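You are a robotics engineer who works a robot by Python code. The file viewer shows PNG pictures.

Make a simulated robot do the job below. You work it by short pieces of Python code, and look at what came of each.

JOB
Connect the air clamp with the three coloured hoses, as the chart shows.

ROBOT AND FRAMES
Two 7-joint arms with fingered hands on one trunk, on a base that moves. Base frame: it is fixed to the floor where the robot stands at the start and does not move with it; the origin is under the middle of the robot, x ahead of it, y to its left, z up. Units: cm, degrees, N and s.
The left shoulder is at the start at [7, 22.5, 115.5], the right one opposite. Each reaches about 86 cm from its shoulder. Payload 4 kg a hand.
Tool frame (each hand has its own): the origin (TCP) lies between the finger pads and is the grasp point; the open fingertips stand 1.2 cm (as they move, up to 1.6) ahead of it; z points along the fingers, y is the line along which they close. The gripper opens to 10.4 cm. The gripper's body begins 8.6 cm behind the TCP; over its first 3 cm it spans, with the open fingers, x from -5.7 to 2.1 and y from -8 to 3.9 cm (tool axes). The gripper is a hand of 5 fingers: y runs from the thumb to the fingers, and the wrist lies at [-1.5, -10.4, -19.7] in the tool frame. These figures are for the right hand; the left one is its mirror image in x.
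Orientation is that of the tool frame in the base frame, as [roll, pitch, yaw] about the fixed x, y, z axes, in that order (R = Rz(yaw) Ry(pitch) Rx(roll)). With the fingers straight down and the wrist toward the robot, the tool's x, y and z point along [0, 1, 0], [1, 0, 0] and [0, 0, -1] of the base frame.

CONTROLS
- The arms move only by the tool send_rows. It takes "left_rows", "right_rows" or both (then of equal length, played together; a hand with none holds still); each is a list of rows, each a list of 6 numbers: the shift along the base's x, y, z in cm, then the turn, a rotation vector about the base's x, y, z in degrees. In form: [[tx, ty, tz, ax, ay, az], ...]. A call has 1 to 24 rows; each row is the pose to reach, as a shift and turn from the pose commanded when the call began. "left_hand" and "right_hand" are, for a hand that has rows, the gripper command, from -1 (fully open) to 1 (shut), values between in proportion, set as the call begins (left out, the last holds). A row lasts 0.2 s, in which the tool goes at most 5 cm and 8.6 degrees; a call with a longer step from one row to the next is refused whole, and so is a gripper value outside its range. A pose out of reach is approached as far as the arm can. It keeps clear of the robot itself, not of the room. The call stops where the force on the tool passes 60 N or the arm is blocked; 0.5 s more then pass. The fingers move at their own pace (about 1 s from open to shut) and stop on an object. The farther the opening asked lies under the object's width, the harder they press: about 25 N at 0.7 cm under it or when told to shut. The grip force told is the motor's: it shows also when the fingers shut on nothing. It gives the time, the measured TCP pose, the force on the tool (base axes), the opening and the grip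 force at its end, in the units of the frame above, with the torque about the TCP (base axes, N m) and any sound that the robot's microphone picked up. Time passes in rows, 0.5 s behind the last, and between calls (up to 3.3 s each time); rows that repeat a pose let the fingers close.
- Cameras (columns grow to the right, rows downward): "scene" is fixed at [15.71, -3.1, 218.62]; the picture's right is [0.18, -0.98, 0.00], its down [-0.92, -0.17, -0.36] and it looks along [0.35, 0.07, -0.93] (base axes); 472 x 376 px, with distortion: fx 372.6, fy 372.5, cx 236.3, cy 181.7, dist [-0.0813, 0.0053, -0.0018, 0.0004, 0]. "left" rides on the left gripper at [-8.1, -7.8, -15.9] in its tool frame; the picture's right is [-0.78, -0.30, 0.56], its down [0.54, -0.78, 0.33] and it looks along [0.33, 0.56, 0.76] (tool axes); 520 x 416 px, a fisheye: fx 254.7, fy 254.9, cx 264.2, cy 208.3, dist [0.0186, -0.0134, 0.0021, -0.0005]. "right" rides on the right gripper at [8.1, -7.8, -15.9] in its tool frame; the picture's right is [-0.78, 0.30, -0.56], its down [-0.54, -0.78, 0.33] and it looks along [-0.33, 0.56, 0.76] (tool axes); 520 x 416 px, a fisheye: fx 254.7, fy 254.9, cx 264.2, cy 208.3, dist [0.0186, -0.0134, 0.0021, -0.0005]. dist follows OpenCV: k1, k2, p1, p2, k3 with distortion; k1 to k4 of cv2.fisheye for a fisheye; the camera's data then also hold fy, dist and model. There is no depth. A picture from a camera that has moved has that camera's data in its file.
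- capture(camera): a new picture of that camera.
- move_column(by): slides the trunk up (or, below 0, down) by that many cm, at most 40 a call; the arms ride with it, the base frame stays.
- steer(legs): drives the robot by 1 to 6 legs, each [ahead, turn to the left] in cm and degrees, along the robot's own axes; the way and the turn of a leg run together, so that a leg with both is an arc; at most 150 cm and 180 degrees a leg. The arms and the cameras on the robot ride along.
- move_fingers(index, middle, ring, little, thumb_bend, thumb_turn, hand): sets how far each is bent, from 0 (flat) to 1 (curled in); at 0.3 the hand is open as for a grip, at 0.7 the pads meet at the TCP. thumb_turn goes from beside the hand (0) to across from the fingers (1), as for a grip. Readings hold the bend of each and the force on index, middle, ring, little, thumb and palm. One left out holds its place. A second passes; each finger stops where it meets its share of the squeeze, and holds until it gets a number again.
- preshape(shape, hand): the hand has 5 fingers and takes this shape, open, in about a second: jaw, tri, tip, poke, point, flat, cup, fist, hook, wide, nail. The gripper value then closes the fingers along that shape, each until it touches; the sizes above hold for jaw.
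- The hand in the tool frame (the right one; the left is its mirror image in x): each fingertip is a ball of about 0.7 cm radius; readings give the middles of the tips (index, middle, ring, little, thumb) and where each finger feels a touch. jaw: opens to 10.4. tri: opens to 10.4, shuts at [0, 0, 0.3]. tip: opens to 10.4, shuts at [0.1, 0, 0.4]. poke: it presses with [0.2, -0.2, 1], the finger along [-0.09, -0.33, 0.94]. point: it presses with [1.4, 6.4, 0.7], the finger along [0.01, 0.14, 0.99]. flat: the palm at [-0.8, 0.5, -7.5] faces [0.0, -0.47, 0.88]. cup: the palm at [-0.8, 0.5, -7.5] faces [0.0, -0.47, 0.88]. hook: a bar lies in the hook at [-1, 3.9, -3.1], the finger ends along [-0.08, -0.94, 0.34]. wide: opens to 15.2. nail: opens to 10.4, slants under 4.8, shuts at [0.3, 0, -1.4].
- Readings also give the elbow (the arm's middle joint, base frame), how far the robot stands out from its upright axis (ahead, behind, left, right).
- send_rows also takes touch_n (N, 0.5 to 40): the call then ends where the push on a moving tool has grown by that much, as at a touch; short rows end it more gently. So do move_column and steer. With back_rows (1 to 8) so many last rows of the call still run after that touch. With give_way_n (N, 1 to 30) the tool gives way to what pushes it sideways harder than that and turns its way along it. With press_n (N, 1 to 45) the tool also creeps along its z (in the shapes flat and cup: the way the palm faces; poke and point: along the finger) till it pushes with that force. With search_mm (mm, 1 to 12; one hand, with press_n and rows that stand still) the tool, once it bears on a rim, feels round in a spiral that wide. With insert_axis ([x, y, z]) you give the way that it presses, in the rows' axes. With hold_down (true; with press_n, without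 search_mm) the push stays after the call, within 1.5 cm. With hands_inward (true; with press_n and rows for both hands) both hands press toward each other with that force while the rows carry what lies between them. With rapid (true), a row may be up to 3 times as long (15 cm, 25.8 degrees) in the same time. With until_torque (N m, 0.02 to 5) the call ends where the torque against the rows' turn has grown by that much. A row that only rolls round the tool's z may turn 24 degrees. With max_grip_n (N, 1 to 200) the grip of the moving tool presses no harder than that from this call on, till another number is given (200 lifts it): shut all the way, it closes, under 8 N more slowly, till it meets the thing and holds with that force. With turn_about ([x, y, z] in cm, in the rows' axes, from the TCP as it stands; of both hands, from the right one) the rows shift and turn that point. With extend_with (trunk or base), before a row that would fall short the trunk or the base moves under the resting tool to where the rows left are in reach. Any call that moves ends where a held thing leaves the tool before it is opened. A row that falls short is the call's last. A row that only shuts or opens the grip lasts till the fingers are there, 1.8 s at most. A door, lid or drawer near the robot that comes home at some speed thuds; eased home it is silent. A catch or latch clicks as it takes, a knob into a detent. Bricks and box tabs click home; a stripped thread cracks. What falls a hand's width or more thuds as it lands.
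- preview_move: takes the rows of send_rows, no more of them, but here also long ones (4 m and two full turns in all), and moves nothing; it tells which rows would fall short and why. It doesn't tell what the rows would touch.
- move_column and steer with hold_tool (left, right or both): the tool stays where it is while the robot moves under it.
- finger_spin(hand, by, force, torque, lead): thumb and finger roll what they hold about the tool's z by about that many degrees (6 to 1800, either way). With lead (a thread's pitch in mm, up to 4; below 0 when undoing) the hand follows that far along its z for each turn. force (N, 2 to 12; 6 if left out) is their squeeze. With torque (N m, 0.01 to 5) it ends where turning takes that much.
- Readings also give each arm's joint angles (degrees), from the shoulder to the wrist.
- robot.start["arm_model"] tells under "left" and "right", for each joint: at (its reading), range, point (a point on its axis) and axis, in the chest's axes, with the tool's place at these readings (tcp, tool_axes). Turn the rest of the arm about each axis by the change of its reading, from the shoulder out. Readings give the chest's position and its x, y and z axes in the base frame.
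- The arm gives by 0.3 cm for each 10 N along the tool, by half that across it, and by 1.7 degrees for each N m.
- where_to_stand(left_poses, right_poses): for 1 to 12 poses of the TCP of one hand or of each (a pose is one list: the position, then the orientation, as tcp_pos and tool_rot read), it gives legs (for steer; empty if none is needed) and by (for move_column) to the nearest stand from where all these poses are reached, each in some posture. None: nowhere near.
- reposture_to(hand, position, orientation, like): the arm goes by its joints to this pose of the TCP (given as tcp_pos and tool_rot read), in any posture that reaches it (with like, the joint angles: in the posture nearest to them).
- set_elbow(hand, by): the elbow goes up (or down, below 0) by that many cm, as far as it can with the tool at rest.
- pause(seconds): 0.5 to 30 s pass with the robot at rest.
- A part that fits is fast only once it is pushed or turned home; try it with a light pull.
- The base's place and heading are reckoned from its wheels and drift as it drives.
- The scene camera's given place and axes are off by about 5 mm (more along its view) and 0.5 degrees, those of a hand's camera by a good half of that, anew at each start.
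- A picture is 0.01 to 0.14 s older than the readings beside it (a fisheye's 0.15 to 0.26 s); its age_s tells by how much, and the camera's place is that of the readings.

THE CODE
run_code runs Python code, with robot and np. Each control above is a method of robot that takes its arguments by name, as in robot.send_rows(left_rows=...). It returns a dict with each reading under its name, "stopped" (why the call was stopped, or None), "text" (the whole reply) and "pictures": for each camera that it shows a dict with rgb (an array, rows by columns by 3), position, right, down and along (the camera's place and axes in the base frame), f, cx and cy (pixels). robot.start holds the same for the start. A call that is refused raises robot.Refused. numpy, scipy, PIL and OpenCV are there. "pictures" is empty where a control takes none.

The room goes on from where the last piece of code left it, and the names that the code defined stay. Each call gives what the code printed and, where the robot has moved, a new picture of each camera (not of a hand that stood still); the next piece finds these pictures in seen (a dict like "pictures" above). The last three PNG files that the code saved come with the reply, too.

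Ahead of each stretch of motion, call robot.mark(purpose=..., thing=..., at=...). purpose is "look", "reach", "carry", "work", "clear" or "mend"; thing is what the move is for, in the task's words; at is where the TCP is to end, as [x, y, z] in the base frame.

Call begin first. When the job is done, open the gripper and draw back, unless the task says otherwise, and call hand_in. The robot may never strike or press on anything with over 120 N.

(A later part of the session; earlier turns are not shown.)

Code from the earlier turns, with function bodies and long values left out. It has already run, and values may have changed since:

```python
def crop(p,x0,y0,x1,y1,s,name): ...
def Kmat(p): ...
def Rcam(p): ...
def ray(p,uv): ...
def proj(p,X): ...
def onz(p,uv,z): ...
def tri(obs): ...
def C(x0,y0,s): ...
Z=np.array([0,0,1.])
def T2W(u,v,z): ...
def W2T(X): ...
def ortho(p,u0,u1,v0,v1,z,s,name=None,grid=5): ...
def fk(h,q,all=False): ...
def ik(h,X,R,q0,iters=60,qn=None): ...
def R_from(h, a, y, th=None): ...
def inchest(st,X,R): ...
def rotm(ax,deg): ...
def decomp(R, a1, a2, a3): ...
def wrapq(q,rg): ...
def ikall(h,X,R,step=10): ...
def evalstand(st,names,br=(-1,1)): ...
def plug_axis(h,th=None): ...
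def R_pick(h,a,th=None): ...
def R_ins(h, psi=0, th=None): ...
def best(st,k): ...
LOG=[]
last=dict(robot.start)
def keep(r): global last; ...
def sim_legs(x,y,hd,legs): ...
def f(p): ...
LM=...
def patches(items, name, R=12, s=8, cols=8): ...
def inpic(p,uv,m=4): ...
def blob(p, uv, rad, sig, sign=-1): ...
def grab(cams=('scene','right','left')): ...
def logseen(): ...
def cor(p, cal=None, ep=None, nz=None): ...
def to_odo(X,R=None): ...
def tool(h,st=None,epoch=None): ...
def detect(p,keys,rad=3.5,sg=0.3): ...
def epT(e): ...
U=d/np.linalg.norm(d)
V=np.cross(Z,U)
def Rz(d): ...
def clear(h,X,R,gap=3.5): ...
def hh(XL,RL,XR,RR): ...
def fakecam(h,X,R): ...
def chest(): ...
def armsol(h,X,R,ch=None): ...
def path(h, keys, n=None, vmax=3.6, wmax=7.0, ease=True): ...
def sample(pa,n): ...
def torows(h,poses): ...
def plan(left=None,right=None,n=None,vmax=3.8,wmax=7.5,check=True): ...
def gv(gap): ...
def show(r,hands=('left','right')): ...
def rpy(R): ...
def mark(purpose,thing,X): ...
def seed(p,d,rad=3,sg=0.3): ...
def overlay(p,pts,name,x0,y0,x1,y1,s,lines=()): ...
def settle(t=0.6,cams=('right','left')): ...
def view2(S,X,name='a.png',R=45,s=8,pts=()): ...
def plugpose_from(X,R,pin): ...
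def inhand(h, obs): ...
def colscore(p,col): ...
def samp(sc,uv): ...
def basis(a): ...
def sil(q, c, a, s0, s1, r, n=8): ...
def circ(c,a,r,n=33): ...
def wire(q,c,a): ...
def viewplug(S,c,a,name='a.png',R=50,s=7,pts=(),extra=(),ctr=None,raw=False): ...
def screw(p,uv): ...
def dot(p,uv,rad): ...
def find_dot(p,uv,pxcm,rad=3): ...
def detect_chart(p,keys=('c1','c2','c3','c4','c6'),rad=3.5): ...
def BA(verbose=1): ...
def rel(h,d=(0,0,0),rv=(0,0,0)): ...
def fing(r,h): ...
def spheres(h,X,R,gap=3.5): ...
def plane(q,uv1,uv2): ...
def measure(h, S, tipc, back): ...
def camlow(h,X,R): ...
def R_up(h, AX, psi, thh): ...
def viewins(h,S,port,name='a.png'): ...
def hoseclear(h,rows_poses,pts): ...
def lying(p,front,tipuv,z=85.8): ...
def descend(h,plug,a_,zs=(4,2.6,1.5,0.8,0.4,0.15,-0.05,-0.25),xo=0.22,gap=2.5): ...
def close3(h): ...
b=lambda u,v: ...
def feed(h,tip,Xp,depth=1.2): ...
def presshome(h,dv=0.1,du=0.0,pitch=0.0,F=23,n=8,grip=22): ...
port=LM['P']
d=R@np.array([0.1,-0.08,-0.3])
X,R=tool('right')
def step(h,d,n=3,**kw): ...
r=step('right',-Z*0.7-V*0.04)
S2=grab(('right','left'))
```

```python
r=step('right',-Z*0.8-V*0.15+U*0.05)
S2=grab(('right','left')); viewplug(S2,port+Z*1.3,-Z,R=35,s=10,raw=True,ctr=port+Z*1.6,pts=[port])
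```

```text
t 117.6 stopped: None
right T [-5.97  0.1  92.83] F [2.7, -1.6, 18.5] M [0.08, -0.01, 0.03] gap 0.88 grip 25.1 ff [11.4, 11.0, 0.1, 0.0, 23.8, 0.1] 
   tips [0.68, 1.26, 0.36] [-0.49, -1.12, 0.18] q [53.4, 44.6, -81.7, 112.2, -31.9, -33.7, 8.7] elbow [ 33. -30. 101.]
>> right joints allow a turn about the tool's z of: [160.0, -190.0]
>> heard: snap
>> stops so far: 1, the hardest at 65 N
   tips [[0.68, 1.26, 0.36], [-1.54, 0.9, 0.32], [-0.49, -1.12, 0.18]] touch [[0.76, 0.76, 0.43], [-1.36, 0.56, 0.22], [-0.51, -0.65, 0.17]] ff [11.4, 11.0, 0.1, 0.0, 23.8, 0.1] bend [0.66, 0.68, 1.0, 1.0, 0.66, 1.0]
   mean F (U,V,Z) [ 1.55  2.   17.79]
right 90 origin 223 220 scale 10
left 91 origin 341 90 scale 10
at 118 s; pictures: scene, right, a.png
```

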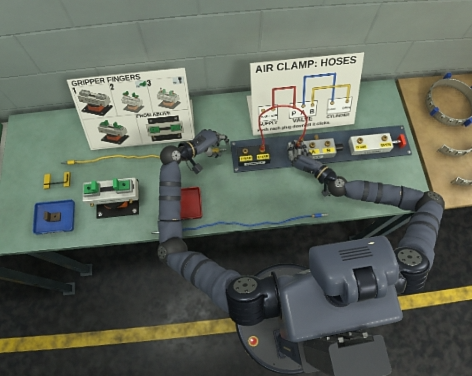

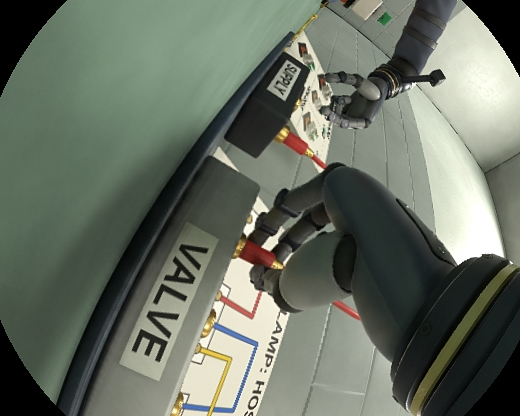

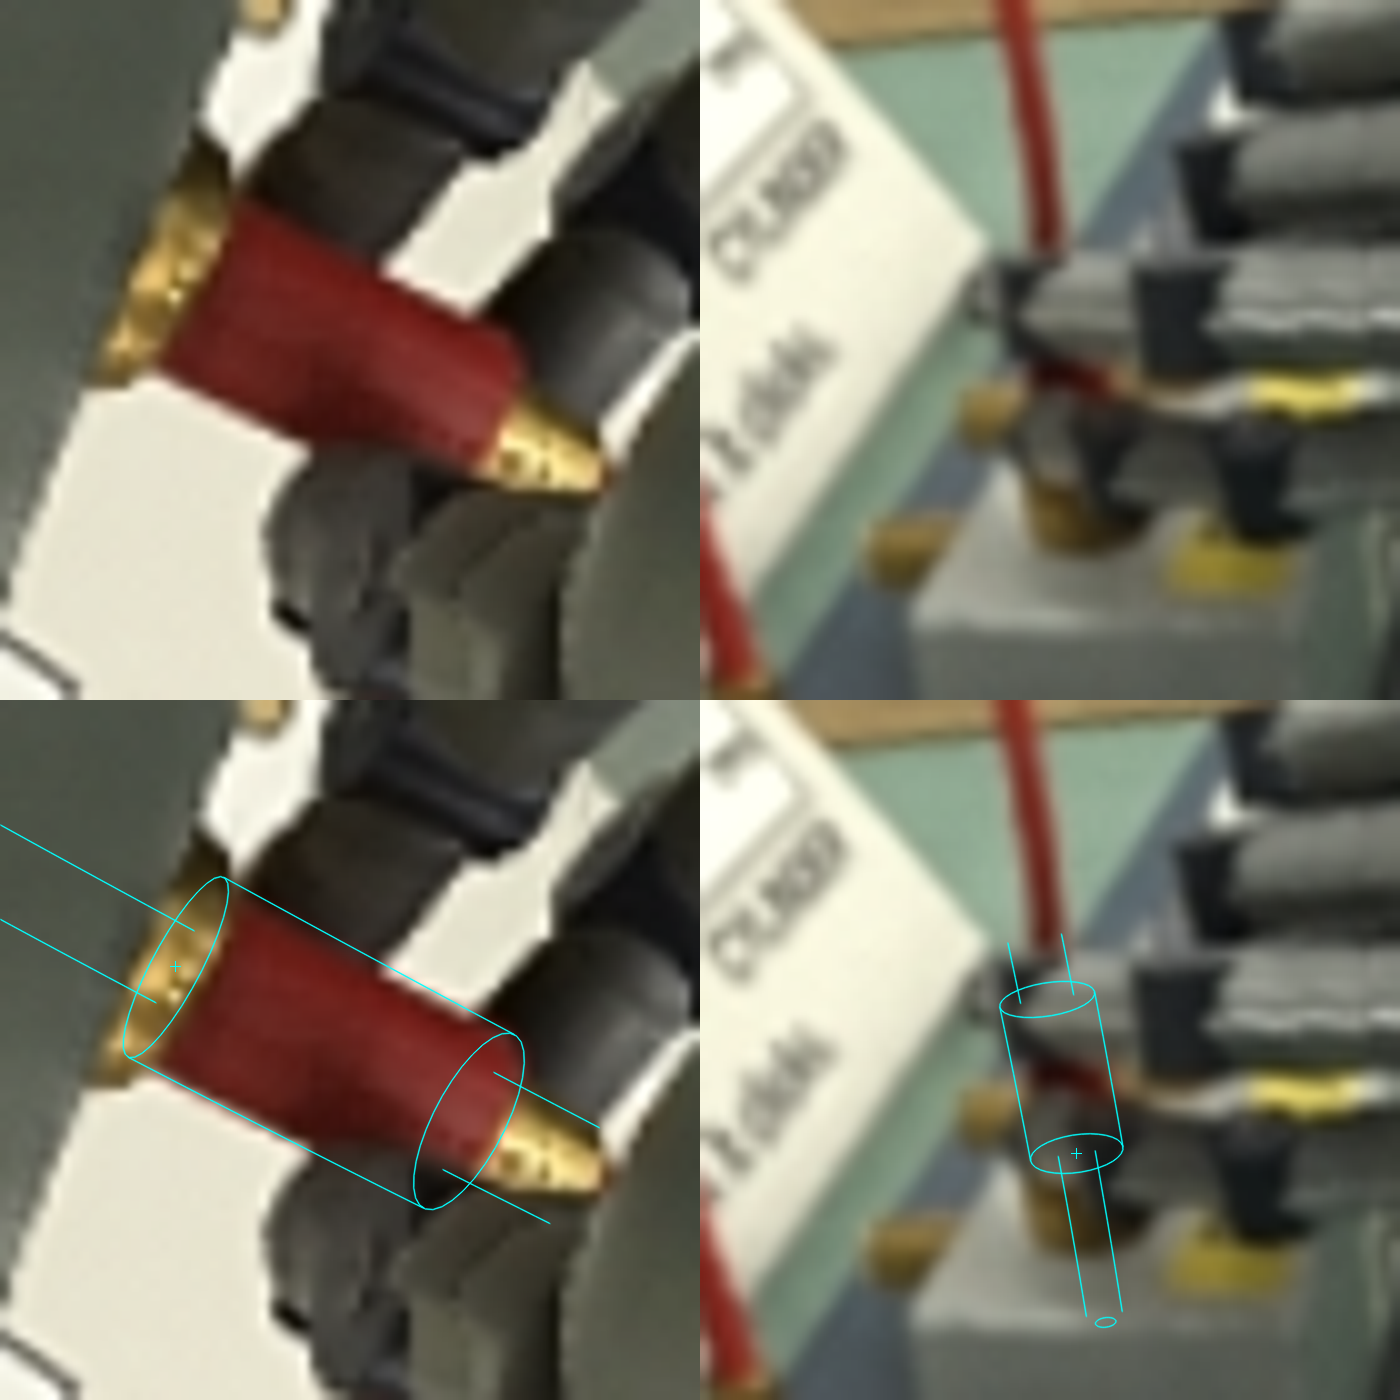

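```python
def pull(h,d,dv=0.0):
    X,R=tool(h); yh=np.cross(R[:,2],Z); yh/=np.linalg.norm(yh); zh=np.cross(Z,yh)
    r=keep(robot.send_rows(**{h+'_rows':[rel(h,(Z*d+zh*dv)*f) for f in (0.35,0.65,0.87,1,1,1,1)]})); show(r,[h]); fing(r,h)
    F=np.array(r.get(h+'_mean force')); print('   mean F (U,V,Z)',np.array([F@U,F@V,F[2]])); return r
mark('work','light pull on the red plug in P',tool('right')[0]+Z*0.8)
r=pull('right',1.85)
S2=grab(('right','left')); viewplug(S2,port+Z*1.3,-Z,R=35,s=10,raw=True,ctr=port+Z*1.6,pts=[port])
```

```text
t 119.1 stopped: None
right T [-5.63  0.16 93.44] F [4.1, 3.1, 0.0] M [-0.03, 0.05, -0.01] gap 0.8 grip 24.8 ff [12.4, 9.6, 0.0, 0.0, 21.8, 0.0] 
   tips [1.02, 1.31, 0.36] [-0.04, -1.14, 0.24] q [55.6, 45.3, -82.8, 113.9, -27.5, -34.7, 6.6] elbow [ 33. -30. 102.]
>> right joints allow a turn about the tool's z of: [160.0, -200.0]
>> stops so far: 1, the hardest at 65 N
   tips [[1.02, 1.31, 0.36], [-1.54, 0.9, 0.32], [-0.04, -1.14, 0.24]] touch [[0.99, 0.9, 0.36], [-1.44, 0.53, 0.18], [-0.11, -0.63, 0.19]] ff [12.4, 9.6, 0.0, 0.0, 21.8, 0.0] bend [0.65, 0.68, 1.0, 1.0, 0.66, 1.0]
   mean F (U,V,Z) [-0.84  4.74 -0.13]
right 92 origin 219 219 scale 10
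left 93 origin 342 88 scale 10
at 119 s; pictures: scene, right, a.png
```

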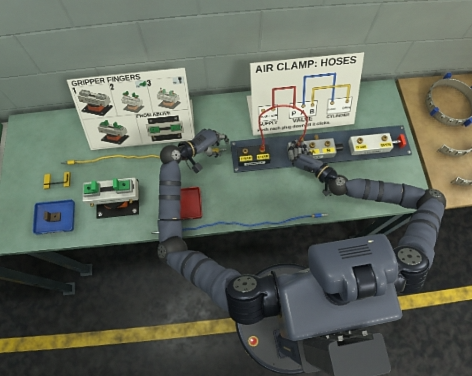

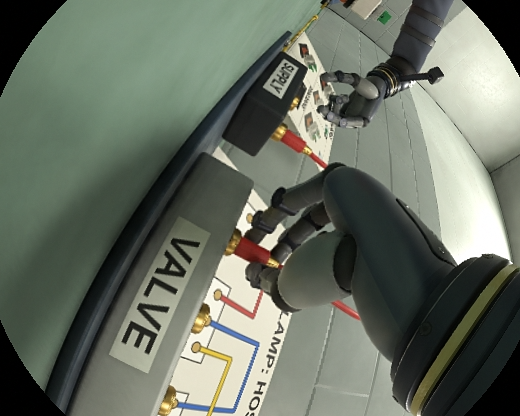

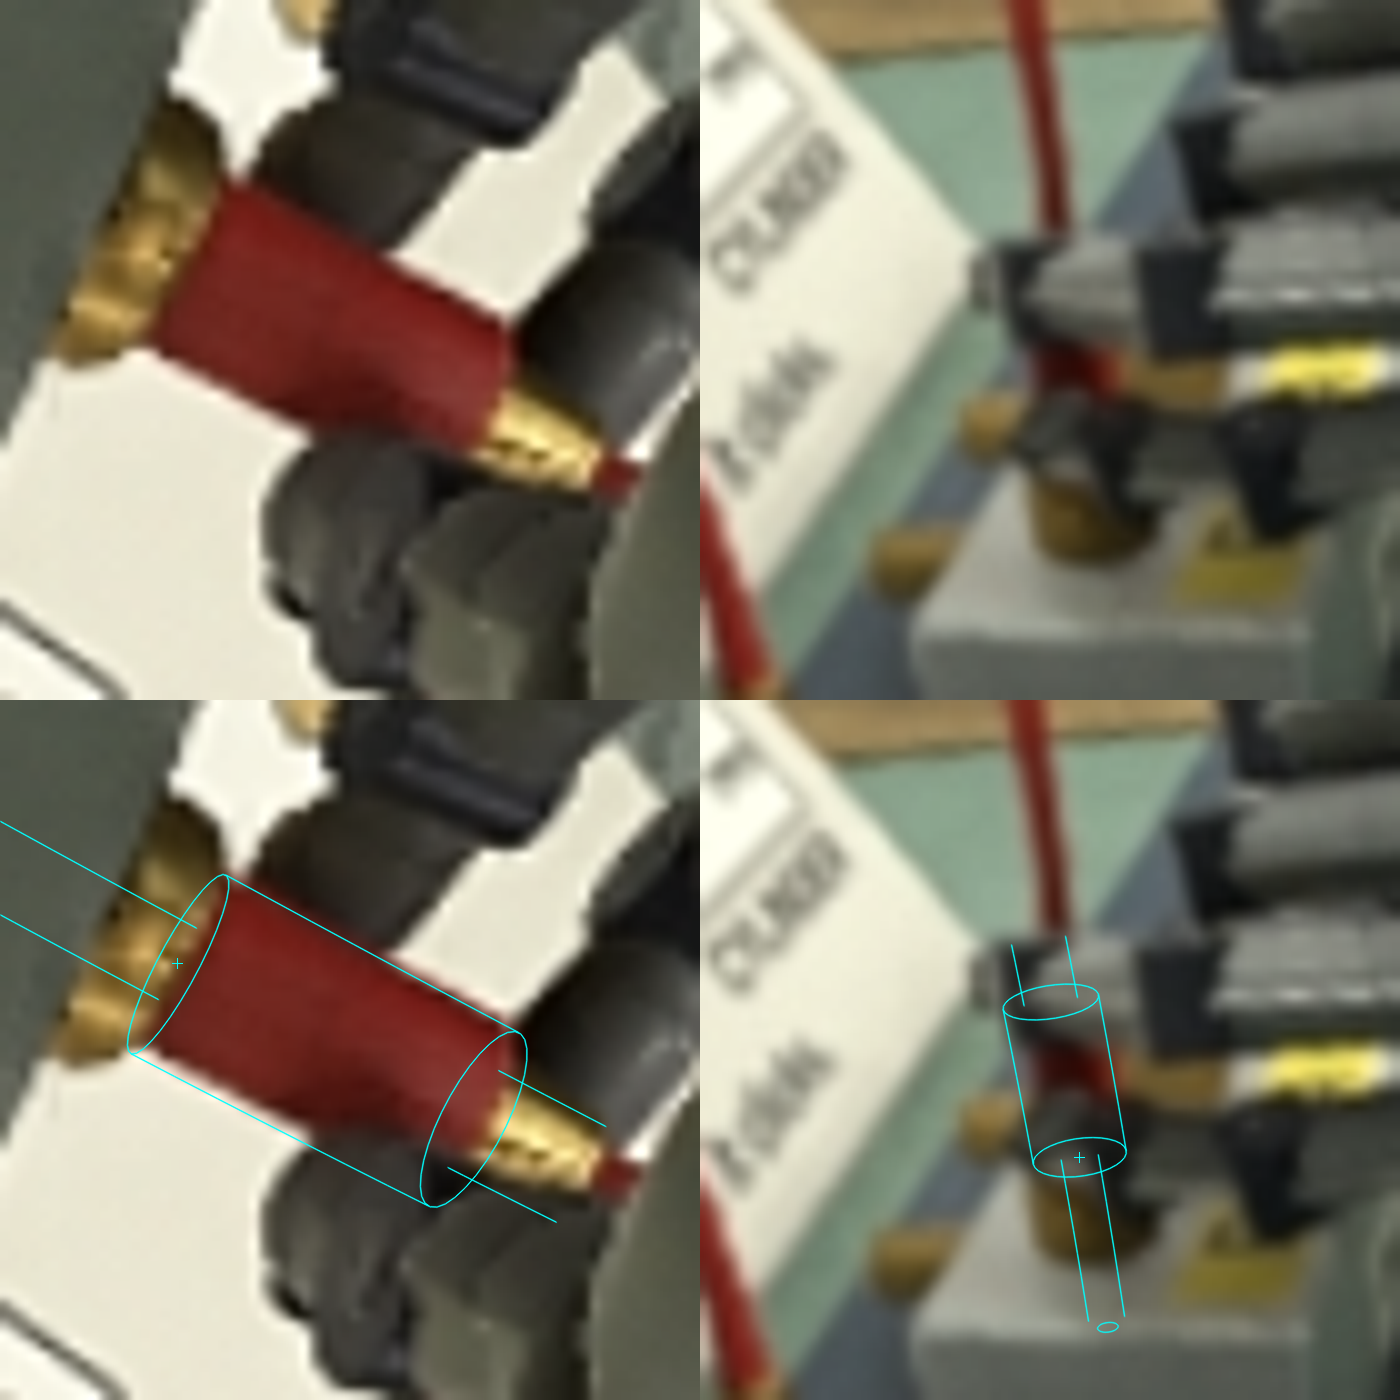

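```python
r=pull('right',0.55,0.1)
S2=grab(('right',)); viewplug(S2,port+Z*1.3,-Z,R=35,s=10,raw=False,ctr=port+Z*1.6,pts=[port])
if r['right_mean force'][2]<-2.5:
    X,R=tool('right'); mark('clear','red plug in P',X-V*8+Z*4)
    r=keep(robot.send_rows(right_rows=[[0]*6],right_hand=gv(3.0))); show(r,['right']); fing(r,'right')
    S2=grab(('right',)); viewplug(S2,port+Z*1.3,-Z,'b.png',R=35,s=10,raw=False,ctr=port+Z*1.6,pts=[port])
ortho(cor(LOG[0]),-66,8,-32,-18,85.8,18,'c.png')
```

```text
t 120.6 stopped: None
right T [-5.83  0.21 93.47] F [3.2, 0.1, -2.2] M [-0.11, 0.0, -0.05] gap 0.78 grip 25.1 ff [11.5, 9.1, 0.0, 0.1, 22.9, 0.0] 
   tips [1.04, 1.28, 0.41] [-0.04, -1.18, 0.27] q [56.9, 45.3, -84.1, 113.9, -27.1, -35.1, 7.3] elbow [ 33. -30. 103.]
>> right joints allow a turn about the tool's z of: [160.0, -200.0]
>> stops so far: 1, the hardest at 65 N
   tips [[1.04, 1.28, 0.41], [-1.54, 0.81, 0.28], [-0.04, -1.18, 0.27]] touch [[1.14, 0.9, 0.45], [-1.35, 0.51, 0.12], [0.05, -0.55, 0.21]] ff [11.5, 9.1, 0.0, 0.1, 22.9, 0.0] bend [0.65, 0.69, 1.0, 1.0, 0.66, 1.0]
   mean F (U,V,Z) [ 0.77  2.71 -1.84]
right 94 origin 217 218 scale 10
at 121 s; pictures: scene, a.png, c.png
```

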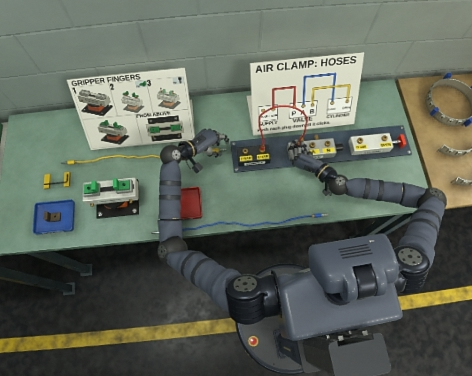

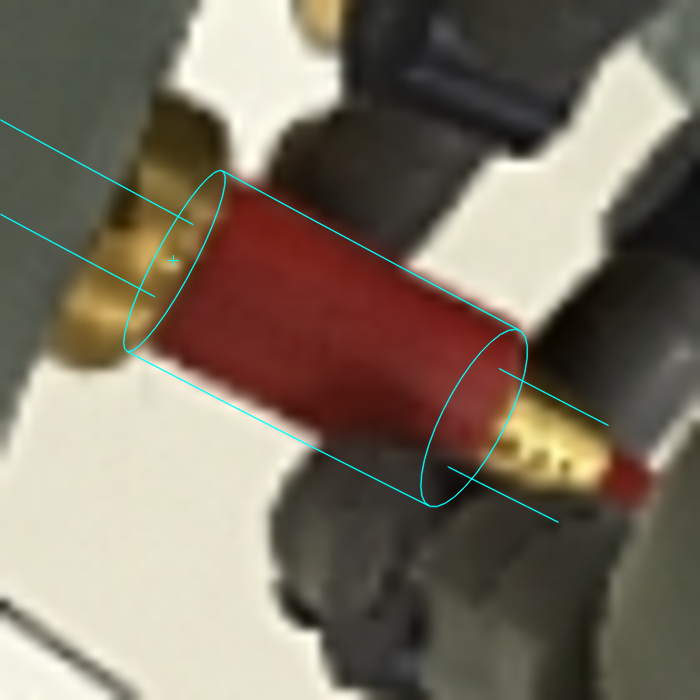

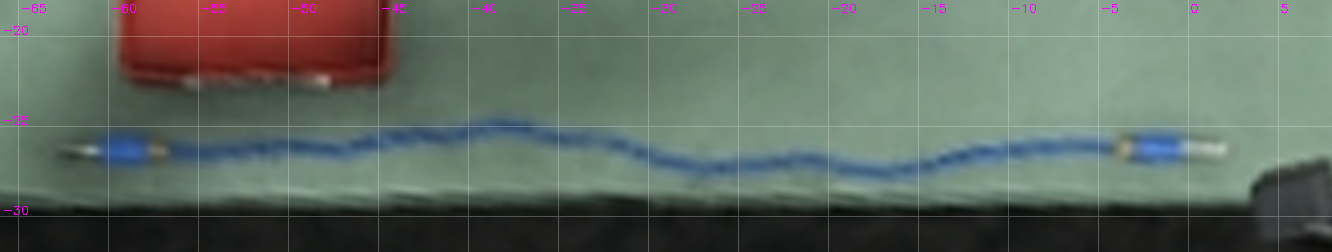

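```python
r=step('right',Z*0.45,n=2)
S2=grab(('right',)); viewplug(S2,port+Z*1.3,-Z,R=35,s=10,raw=False,ctr=port+Z*1.6,pts=[port])
if r['right_mean force'][2]<-3:
    X,R=tool('right'); mark('clear','red plug in P',X-V*8+Z*4)
    r=keep(robot.send_rows(right_rows=[[0]*6],right_hand=gv(3.0))); show(r,['right']); fing(r,'right')
    S2=grab(('right',)); viewplug(S2,port+Z*1.3,-Z,'b.png',R=35,s=10,raw=False,ctr=port+Z*1.6,pts=[port])
```

```text
t 121.5 stopped: None
right T [-5.64  0.3  93.79] F [2.8, 0.4, -3.9] M [-0.02, 0.02, 0.01] gap 0.77 grip 24.8 ff [12.6, 6.4, 0.0, 0.0, 21.6, 0.0] 
   tips [1.04, 1.28, 0.41] [0.22, -0.95, 0.17] q [57.5, 45.6, -84.2, 114.4, -26.2, -35.2, 6.9] elbow [ 33. -30. 102.]
>> right joints allow a turn about the tool's z of: [160.0, -200.0]
>> stops so far: 1, the hardest at 65 N
   tips [[1.04, 1.28, 0.41], [-1.43, 0.68, 0.27], [0.22, -0.95, 0.17]] touch [[1.1, 0.89, 0.37], [-1.05, 0.55, 0.18], [0.34, -0.56, 0.19]] ff [12.6, 6.4, 0.0, 0.0, 21.6, 0.0] bend [0.64, 0.7, 1.0, 1.0, 0.66, 1.0]
   mean F (U,V,Z) [ 0.74  3.53 -3.82]
right 95 origin 213 215 scale 10
t 123.1 stopped: None
right T [-5.79  0.11 93.83] F [0.2, 0.2, -0.6] M [-0.02, 0.0, 0.04] gap 3.08 grip 0.0 ff [0.1, 0.0, 0.0, 0.0, 0.0, 0.0] 
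   tips [0.76, 2.16, 0.44] [-0.05, -2.27, 0.29] q [57.4, 45.6, -84.1, 114.4, -26.0, -35.2, 6.8] elbow [ 33. -30. 102.]
>> right joints allow a turn about the tool's z of: [160.0, -200.0]
>> stops so far: 1, the hardest at 65 N
   tips [[0.76, 2.16, 0.44], [-0.79, 2.24, 0.45], [-0.05, -2.27, 0.29]] touch [] ff [0.1, 0.0, 0.0, 0.0, 0.0, 0.0] bend [0.58, 0.58, 0.96, 0.97, 0.58, 1.0]
right 96 origin 210 214 scale 10
at 123 s; pictures: scene, right, a.png, b.png
```

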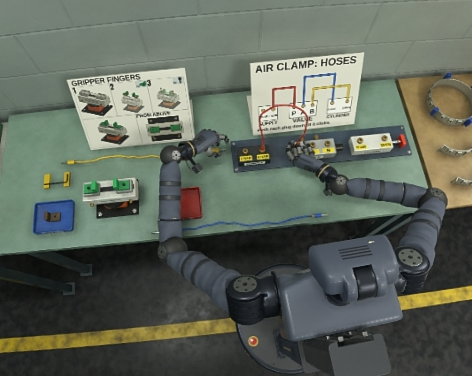

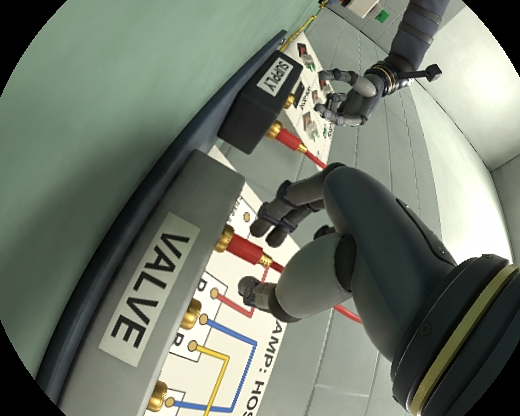

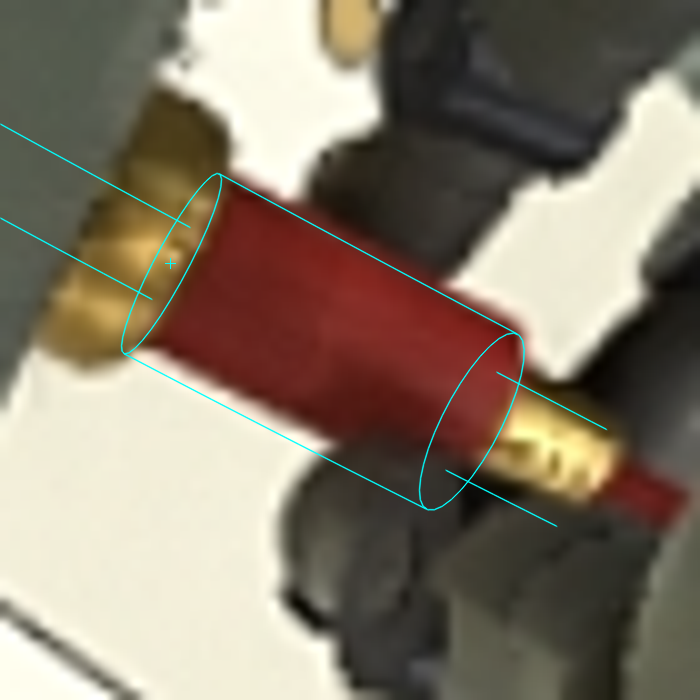

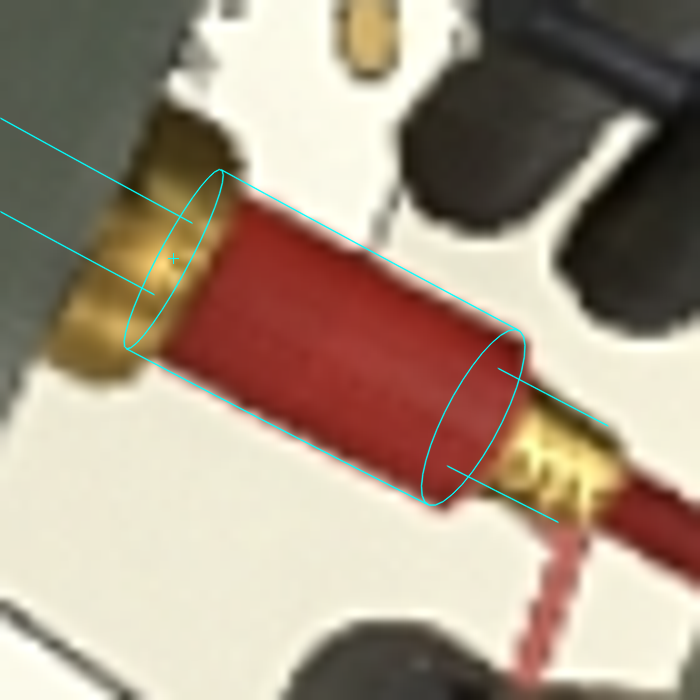

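```python
plug=T2W(-1.75,-26.2,85.8); aB=U*1.0
for h in ('right','left'):
    Rg=R_pick(h,aB,85); s=1 if h=='right' else -1; Xg=plug-Rg@np.array([0.22*s,-0.05,0.42]); print(h,armsol(h,Xg,Rg),armsol(h,Xg+Z*5,Rg))
for uv in ((-20,-22),(-16,-20),(-24,-23)):
    Rg_=R_pick('right',-U-V*0.25,85); print(uv,armsol('right',T2W(*uv,86.3),Rg_))
print('close',armsol('right',T2W(19,0,93),R_ins('right',0,83)),'A',armsol('right',T2W(0,0,93),R_ins('right',0,83)))
Rg=R_pick('right',aB,85); Xg=plug-Rg@np.array([0.22,-0.05,0.42])
X,R=tool('right')
keys=[(X-V*3+Z*1.5,R),(T2W(-4,-11,97),R_ins('right',20,62)),(T2W(-2,-21,95),R_ins('right',62,22)),(Xg+Z*4.5,Rg)]
rows=plan(right=keys); print(robot.preview_move(**rows)['text'])
```

```text
right (31, array([  90.,   27., -108.,  106.,  121.,  -84., -102.]), array([ 25., -20., 115.]), array([ -5., -16., 106.])) (29, array([  98.,   27., -108.,  108.,  128.,  -86., -102.]), array([ 25., -21., 119.]), array([ -5., -16., 111.]))
left (20, array([  89.,   -2., -109.,  123.,   46.,  -93.,  129.]), array([-32., -21., 115.]), array([ -5., -37., 106.])) (18, array([  97.,   -2., -104.,  125.,   55.,  -93.,  128.]), array([-32., -21., 119.]), array([ -5., -37., 111.]))
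(-20, -22) (23, array([ 101.,    2., -118.,  120.,   47.,  -72.,  124.]), array([ 11., -19., 122.]), array([-14., -31., 106.]))
(-16, -20) (20, array([ 108.,    6., -126.,  124.,   45.,  -64.,  127.]), array([ 13., -19., 126.]), array([-10., -29., 106.]))
(-24, -23) (24, array([  79.,    2., -100.,  115.,   39.,  -90.,  107.]), array([ 11., -19., 109.]), array([-18., -32., 106.]))
close (37, array([  58.,   78.,  -89.,  107., -110.,  -21.,   98.]), array([ 45., -43., 111.]), array([ 29., -19.,  97.])) A (28, array([  83.,   51., -118.,  115.,  -46.,  -41.,   41.]), array([ 37., -29., 112.]), array([ 10., -19.,  97.]))
right clear {'table': (1.8, 14), 'valve': (2.5, 0)}
n 20 hand-hand 21.1
every row is in reach
right fingertips at the last pose, as now bent (base frame): [[56.0, -27.2, 91.1], [55.5, -25.7, 91.0], [57.7, -22.8, 96.9], [57.4, -21.7, 97.4], [60.1, -25.1, 91.2]]
at 123 s; pictures: scene
```

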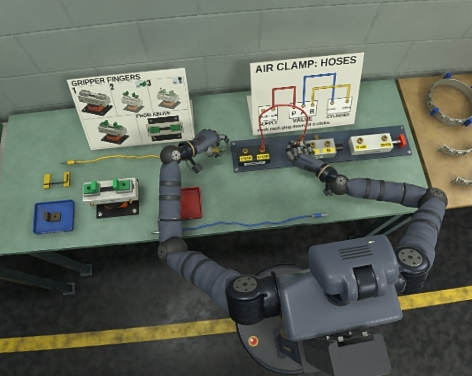

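```python
mark('reach','blue hose, right plug',Xg)
r=keep(robot.send_rows(**rows)); show(r,['right'])
S=settle(0.8,('scene','right','left')); view2({'right':S['right']},plug+U*1,R=50,s=10)
crop(S['scene'],220,70,430,240,5,'b.png')
```

```text
t 128.8 stopped: None
right T [ -2.18 -26.22  91.32] F [0.9, -0.6, 0.3] M [0.02, 0.01, 0.0] gap 3.06 grip 0.0 ff [0.0, 0.1, 0.0, 0.0, 0.0, 0.0] 
   tips [0.76, 2.16, 0.44] [-0.05, -2.27, 0.29] q [85.9, 29.7, -93.3, 108.8, 120.9, -94.4, -95.3] elbow [ 25. -22. 114.]
>> right joints allow a turn about the tool's z of: [110.0, -110.0]
>> stops so far: 1, the hardest at 65 N
right 98 origin 166 213 scale 10
at 130 s; pictures: scene, right, a.png, b.png
```

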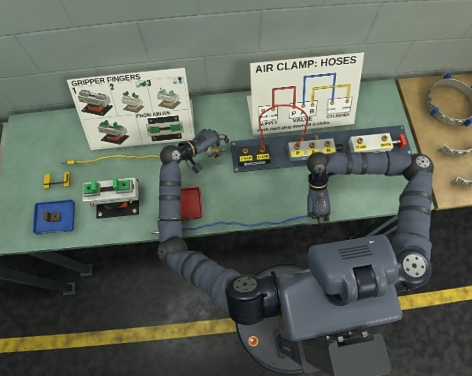

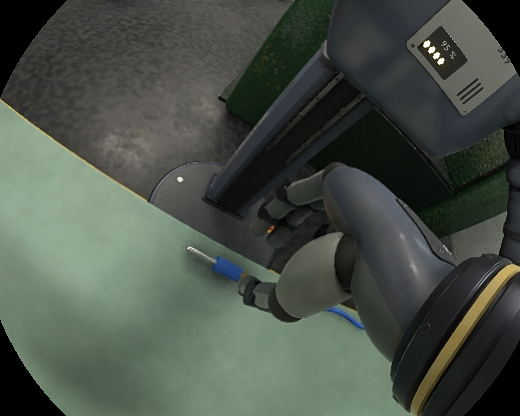

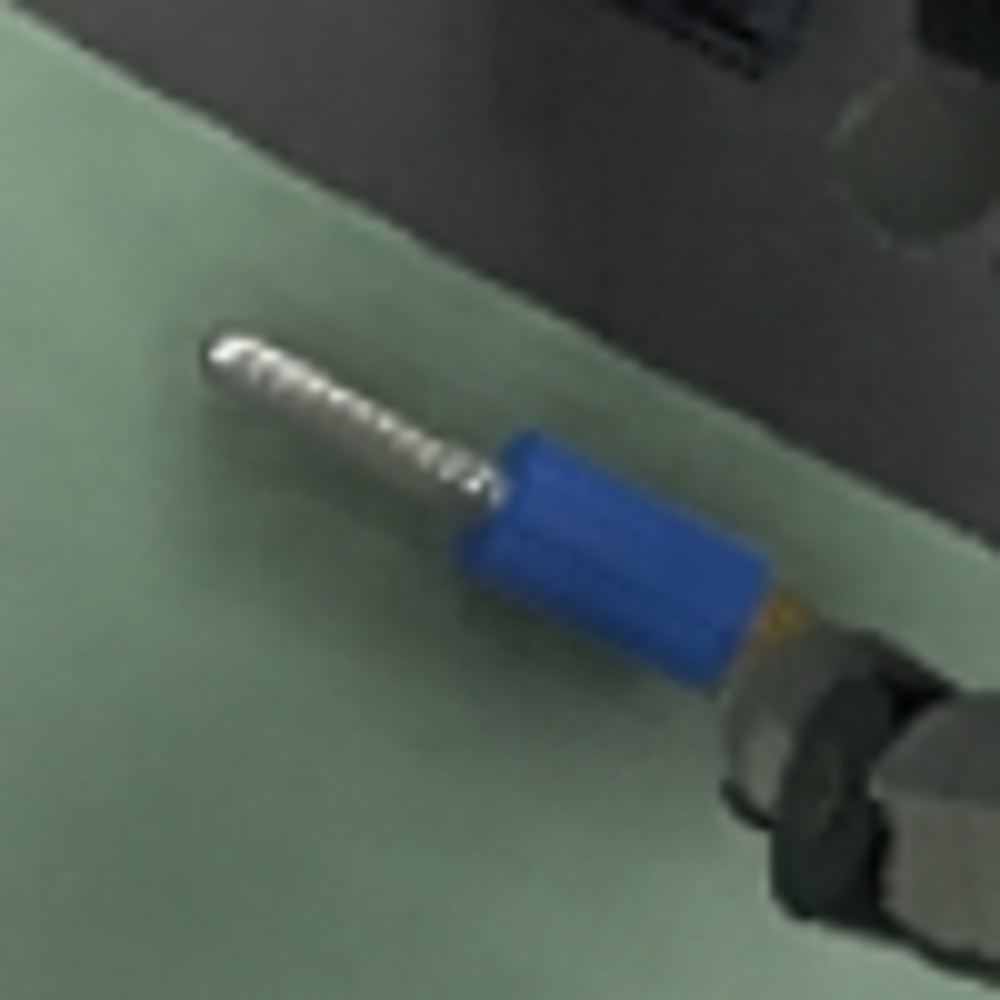

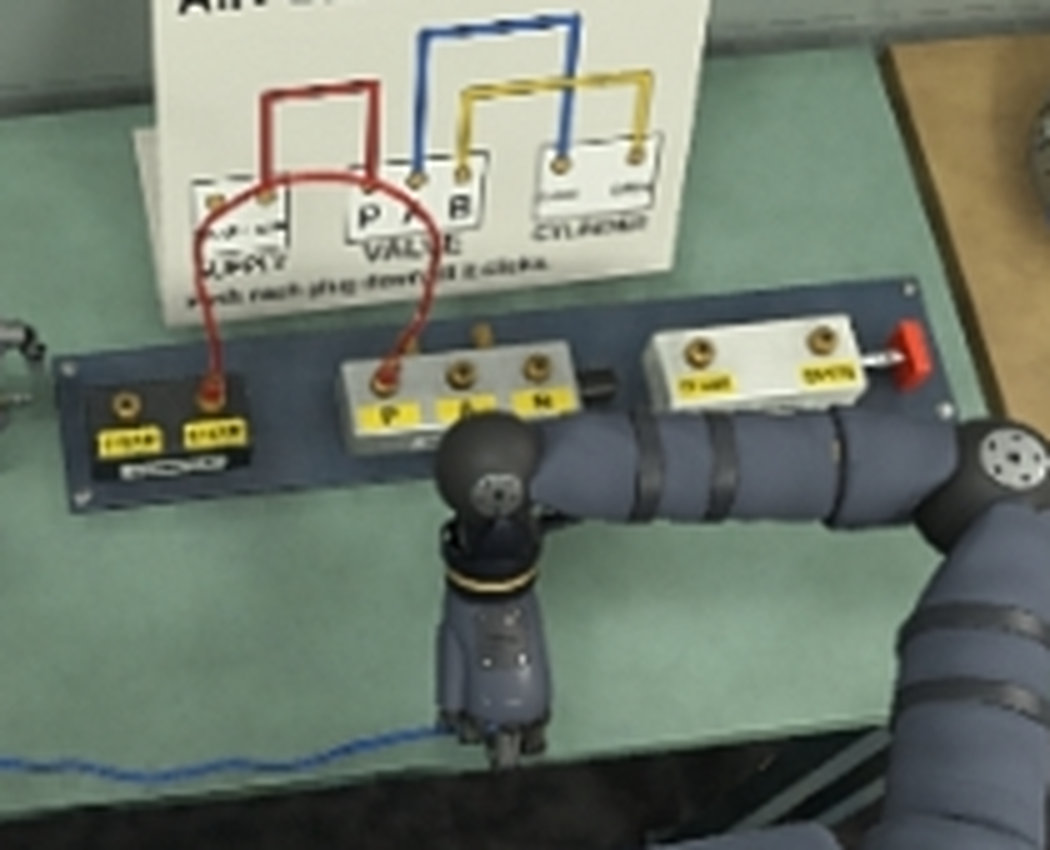

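```python
a=C(166,213,10)
plug,aB=lying(S['right'],a(491,497),a(201,350))
print('edge',W2T(onz(cor(S['right']),a(500,290),85.05)))
r=descend('right',plug,aB,zs=(3.6,2.4,1.4,0.8,0.4,0.15,-0.05,-0.25),xo=0.2)
S=grab(('right',)); viewplug(S,plug,aB,raw=True,R=45,s=7)
```

```text
nipple 2.98 centre [ -1.81 -26.29  85.8 ] dir [1.   0.03]
edge [  0.05 -28.43  85.05]
t 132.9 stopped: stopped in row 8 (right hand): the force on the tool changed by as much as was asked; the commanded pose now lies on the row's line, as far along as the tool got
right T [ -1.93 -26.47  86.42] F [-0.8, 0.3, 0.7] M [-0.01, 0.06, 0.03] gap 2.33 grip 0.0 ff [0.1, 1.1, 0.1, 0.1, 0.1, 0.0] 
   tips [0.83, 1.88, 0.39] [0.02, -1.99, 0.32] q [81.6, 28.4, -97.4, 106.6, 115.6, -92.1, -99.2] elbow [ 24. -22. 111.]
>> right joints allow a turn about the tool's z of: [120.0, -110.0]
>> stops so far: 1, the hardest at 65 N
>> stopped in row 8 (right hand): the force on the tool changed by as much as was asked; the commanded pose now lies on the row's line, as far along as the tool got
   tips [[0.83, 1.88, 0.39], [-0.94, 1.96, 0.37], [0.02, -1.99, 0.32]] touch [[-1.32, 1.76, 1.24]] ff [0.1, 1.1, 0.1, 0.1, 0.1, 0.0] bend [0.6, 0.6, 0.95, 0.96, 0.61, 1.0]
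plug in tool [ 0.07 -0.18  0.63]
right 100 origin 195 207 scale 7
at 133 s; pictures: scene, right, a.png
```

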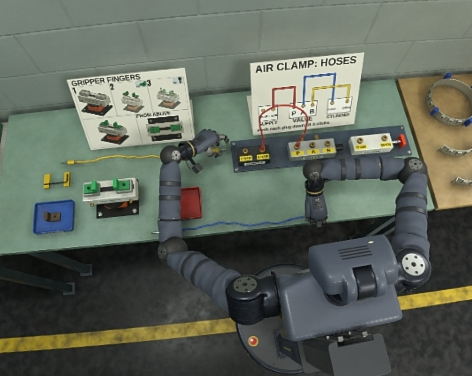

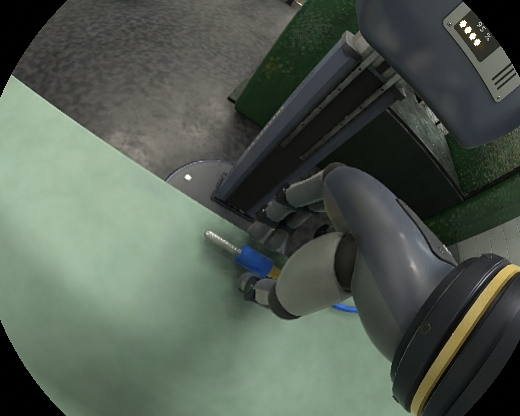

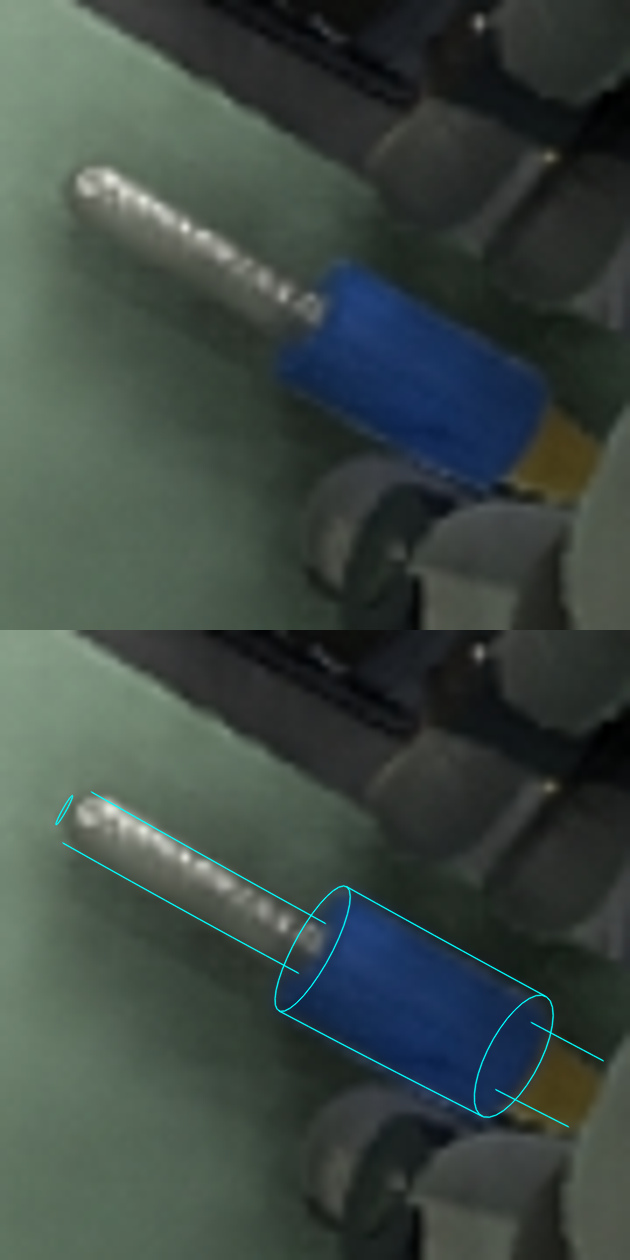

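```python
r=keep(robot.send_rows(right_rows=[rel('right',V*0.17-U*0.15)]*2,right_hand=gv(1.9)))
r=close3('right')
S=grab(('right',)); viewplug(S,plug,aB,raw=True,R=45,s=7)
TIP=np.array([4.62,0.03,0.72]); AX=np.array([0.998,0.01,0.055]); AX/=np.linalg.norm(AX)
port=LM['close']; Ri=R_up('right',AX,0,84); hov=port+Z*1.2-Ri@TIP
X,R=tool('right')
keys=[(X+Z*3.5+U*1+V*0.3,R),(T2W(10,-24,93),R_ins('right',80,15)),(T2W(20,-17,97),R_ins('right',45,48)),(T2W(20,-6,98.5),R_ins('right',10,76)),(hov,Ri)]
rows=plan(right=keys,vmax=3.0,wmax=6.8); print(robot.preview_move(**rows)['text'])
print(proj(cor(LOG[99]),port))
```

```text
t 135.6 stopped: None
right T [ -2.03 -26.35  86.34] F [0.3, -0.1, 0.3] M [0.0, 0.04, 0.0] gap 0.83 grip 14.1 ff [7.4, 6.4, 0.0, 0.0, 13.9, 0.0] 
   tips [0.94, 1.13, 0.42] [0.0, -1.26, 0.26] q [81.6, 27.9, -97.3, 106.0, 115.6, -92.3, -99.3] elbow [ 24. -22. 111.]
>> right joints allow a turn about the tool's z of: [120.0, -100.0]
>> stops so far: 1, the hardest at 65 N
   tips [[0.94, 1.13, 0.42], [-0.95, 1.22, 0.38], [0.0, -1.26, 0.26]] touch [[0.96, 0.74, 0.53], [-0.84, 0.74, 0.5], [0.03, -0.75, 0.42]] ff [7.4, 6.4, 0.0, 0.0, 13.9, 0.0] bend [0.66, 0.67, 1.0, 1.0, 0.67, 1.0]
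right 101 origin 193 203 scale 7
right clear {'table': (1.4, 1), 'cyl': (5.0, 0), 'valve': (5.7, 2)}
n 23 hand-hand 28.0
right hand would fall short: row 20, 21, 22, 23 (row 20: joint 3, 5, 7 at its end (1 is at the shoulder); short by 1.5 cm and 4.0 degrees; another posture of the arm reaches the last pose; with extend_with the robot looks for a place from which the rows are in reach)
right fingertips at the last pose, as now bent (base frame): [[89.6, -36.6, 96.1], [89.8, -36.4, 97.9], [83.9, -40.2, 100.2], [83.6, -40.3, 101.4], [90.4, -38.9, 97.0]]
[401.52  90.8 ]
at 136 s; pictures: scene, right, a.png
```

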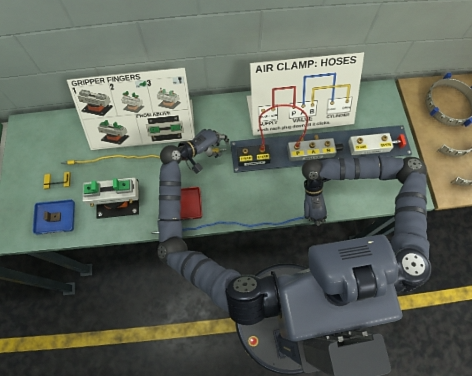

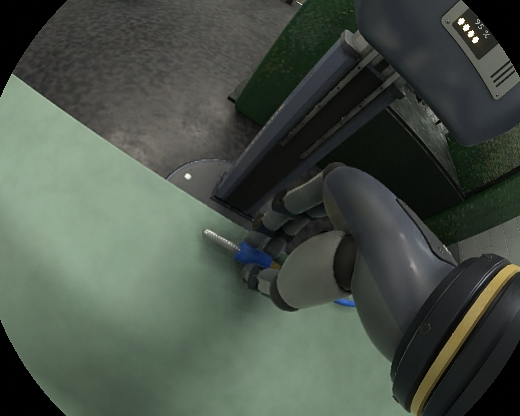

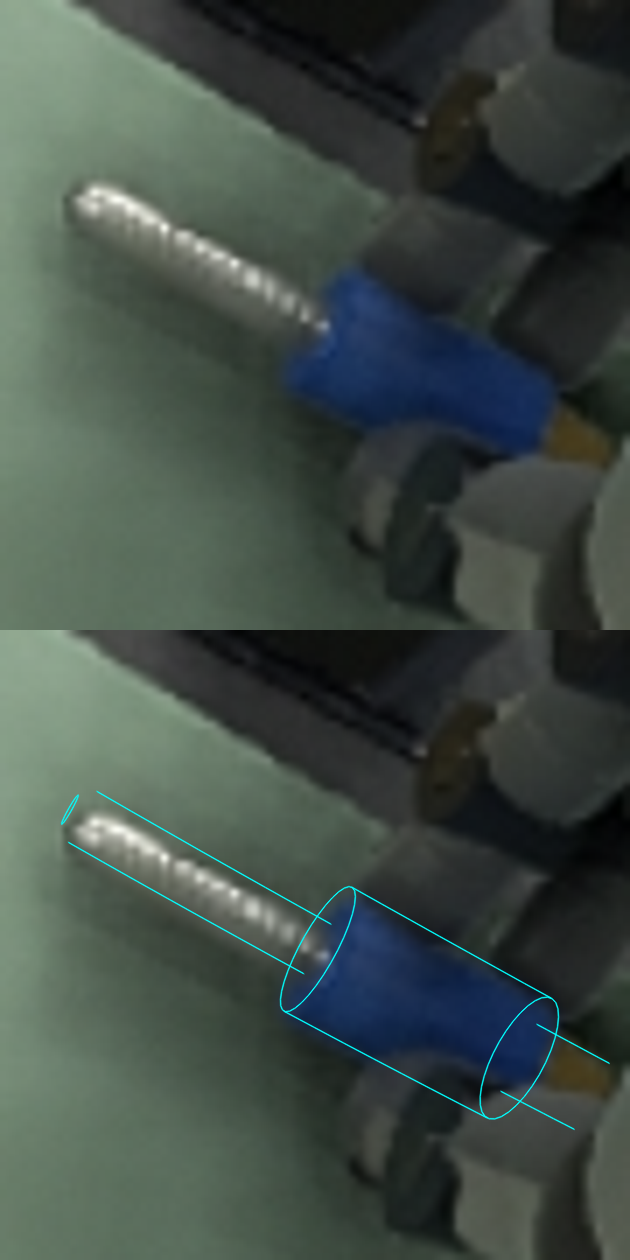

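```python
X,R=tool('right')
def trykeys(keys,h='right',**kw):
    rows=plan(**{h:keys},**kw); t=robot.preview_move(**rows)['text']; print(t.split('\n')[0]); return rows,('fall short' not in t)
for psi_end in (0,12):
    Ri=R_up('right',AX,psi_end,84); hov=port+Z*1.2-Ri@TIP
    keys=[(X+Z*3.5+U*1+V*0.3,R),(T2W(3,-22,94),R_ins('right',55,22)),(T2W(7,-14,97.5),R_ins('right',12,60)),(T2W(16,-7,98.5),R_ins('right',psi_end-3,80)),(hov,Ri)]
    rows,ok=trykeys(keys,vmax=3.2,wmax=7.2); print(psi_end,ok)
    if ok: break
```

```text
right clear {'table': (1.5, 1), 'cyl': (5.0, 0), 'valve': (5.7, 2)}
n 24 hand-hand 28.2
every row is in reach
0 True
at 136 s; pictures: scene
```

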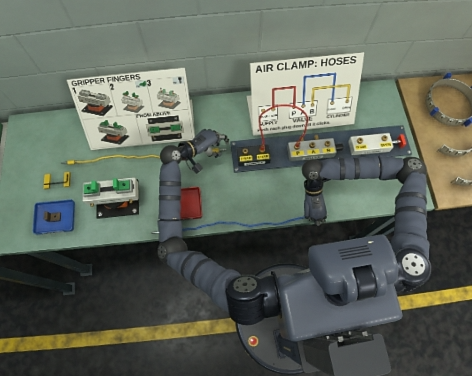

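```python
print(np.abs(np.diff(np.array([[0]*6]+rows['right_rows'])[:,:3],axis=0)).max())
mark('carry','blue hose plug to the CLOSE port',hov)
r=keep(robot.send_rows(**rows)); show(r,['right']); fing(r,'right')
S=settle(1.0,('scene','right','left')); fing(last,'right')
S2={h:S[h] for h in ('right','left')}
it=detect(S['left'],['2bar'],3)+detect_chart(S['left'],('c1','c2'),rad=2)+detect_chart(S['right'],('c4','c6'),rad=3); BA(1); port=LM['close']
viewins('right',S2,port)
crop(S['scene'],170,70,430,240,5,'b.png')
```

```text
3.0298621742546388
t 141.2 stopped: None
right T [18.92  0.42 97.13] F [0.2, -0.1, 0.1] M [-0.05, -0.01, 0.05] gap 0.82 grip 14.2 ff [6.2, 7.2, 0.0, 0.0, 13.9, 0.0] 
   tips [0.94, 1.13, 0.42] [0.0, -1.26, 0.26] q [54.4, 80.7, -77.8, 110.5, -111.1, -14.5, 100.1] elbow [ 44. -44. 112.]
>> right joints allow a turn about the tool's z of: [300.0, -180.0]
>> stops so far: 1, the hardest at 65 N
   tips [[0.94, 1.13, 0.42], [-0.78, 1.1, 0.29], [0.0, -1.26, 0.26]] touch [[0.89, 0.55, 0.53], [-1.0, 0.69, 0.39], [0.01, -0.81, 0.45]] ff [6.2, 7.2, 0.0, 0.0, 13.9, 0.0] bend [0.67, 0.67, 1.0, 1.0, 0.66, 1.0]
   tips [[0.94, 1.13, 0.42], [-0.78, 1.1, 0.29], [0.0, -1.26, 0.26]] touch [[0.89, 0.63, 0.51], [-0.88, 0.74, 0.42], [0.08, -0.82, 0.39]] ff [6.2, 7.4, 0.0, 0.0, 13.9, 0.0] bend [0.67, 0.67, 1.0, 1.0, 0.66, 1.0]
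ep [ 0.49 -0.43 -0.72]
83 left 3 rms 0.11 max 0.18 c2 [-0.04  0.01  0.01 -0.04 -0.07  0.  ]
103 right 2 rms 0.12 max 0.19 c6 [-0.02 -0.02 -0.    0.04 -0.04  0.01]
104 left 3 rms 0.16 max 0.23 c2 [-0.04 -0.03  0.02  0.03 -0.08 -0.02]
right 103 origin 168 193 scale 10
left 104 origin 366 50 scale 10
at 142 s; pictures: scene, right, a.png, b.png
```

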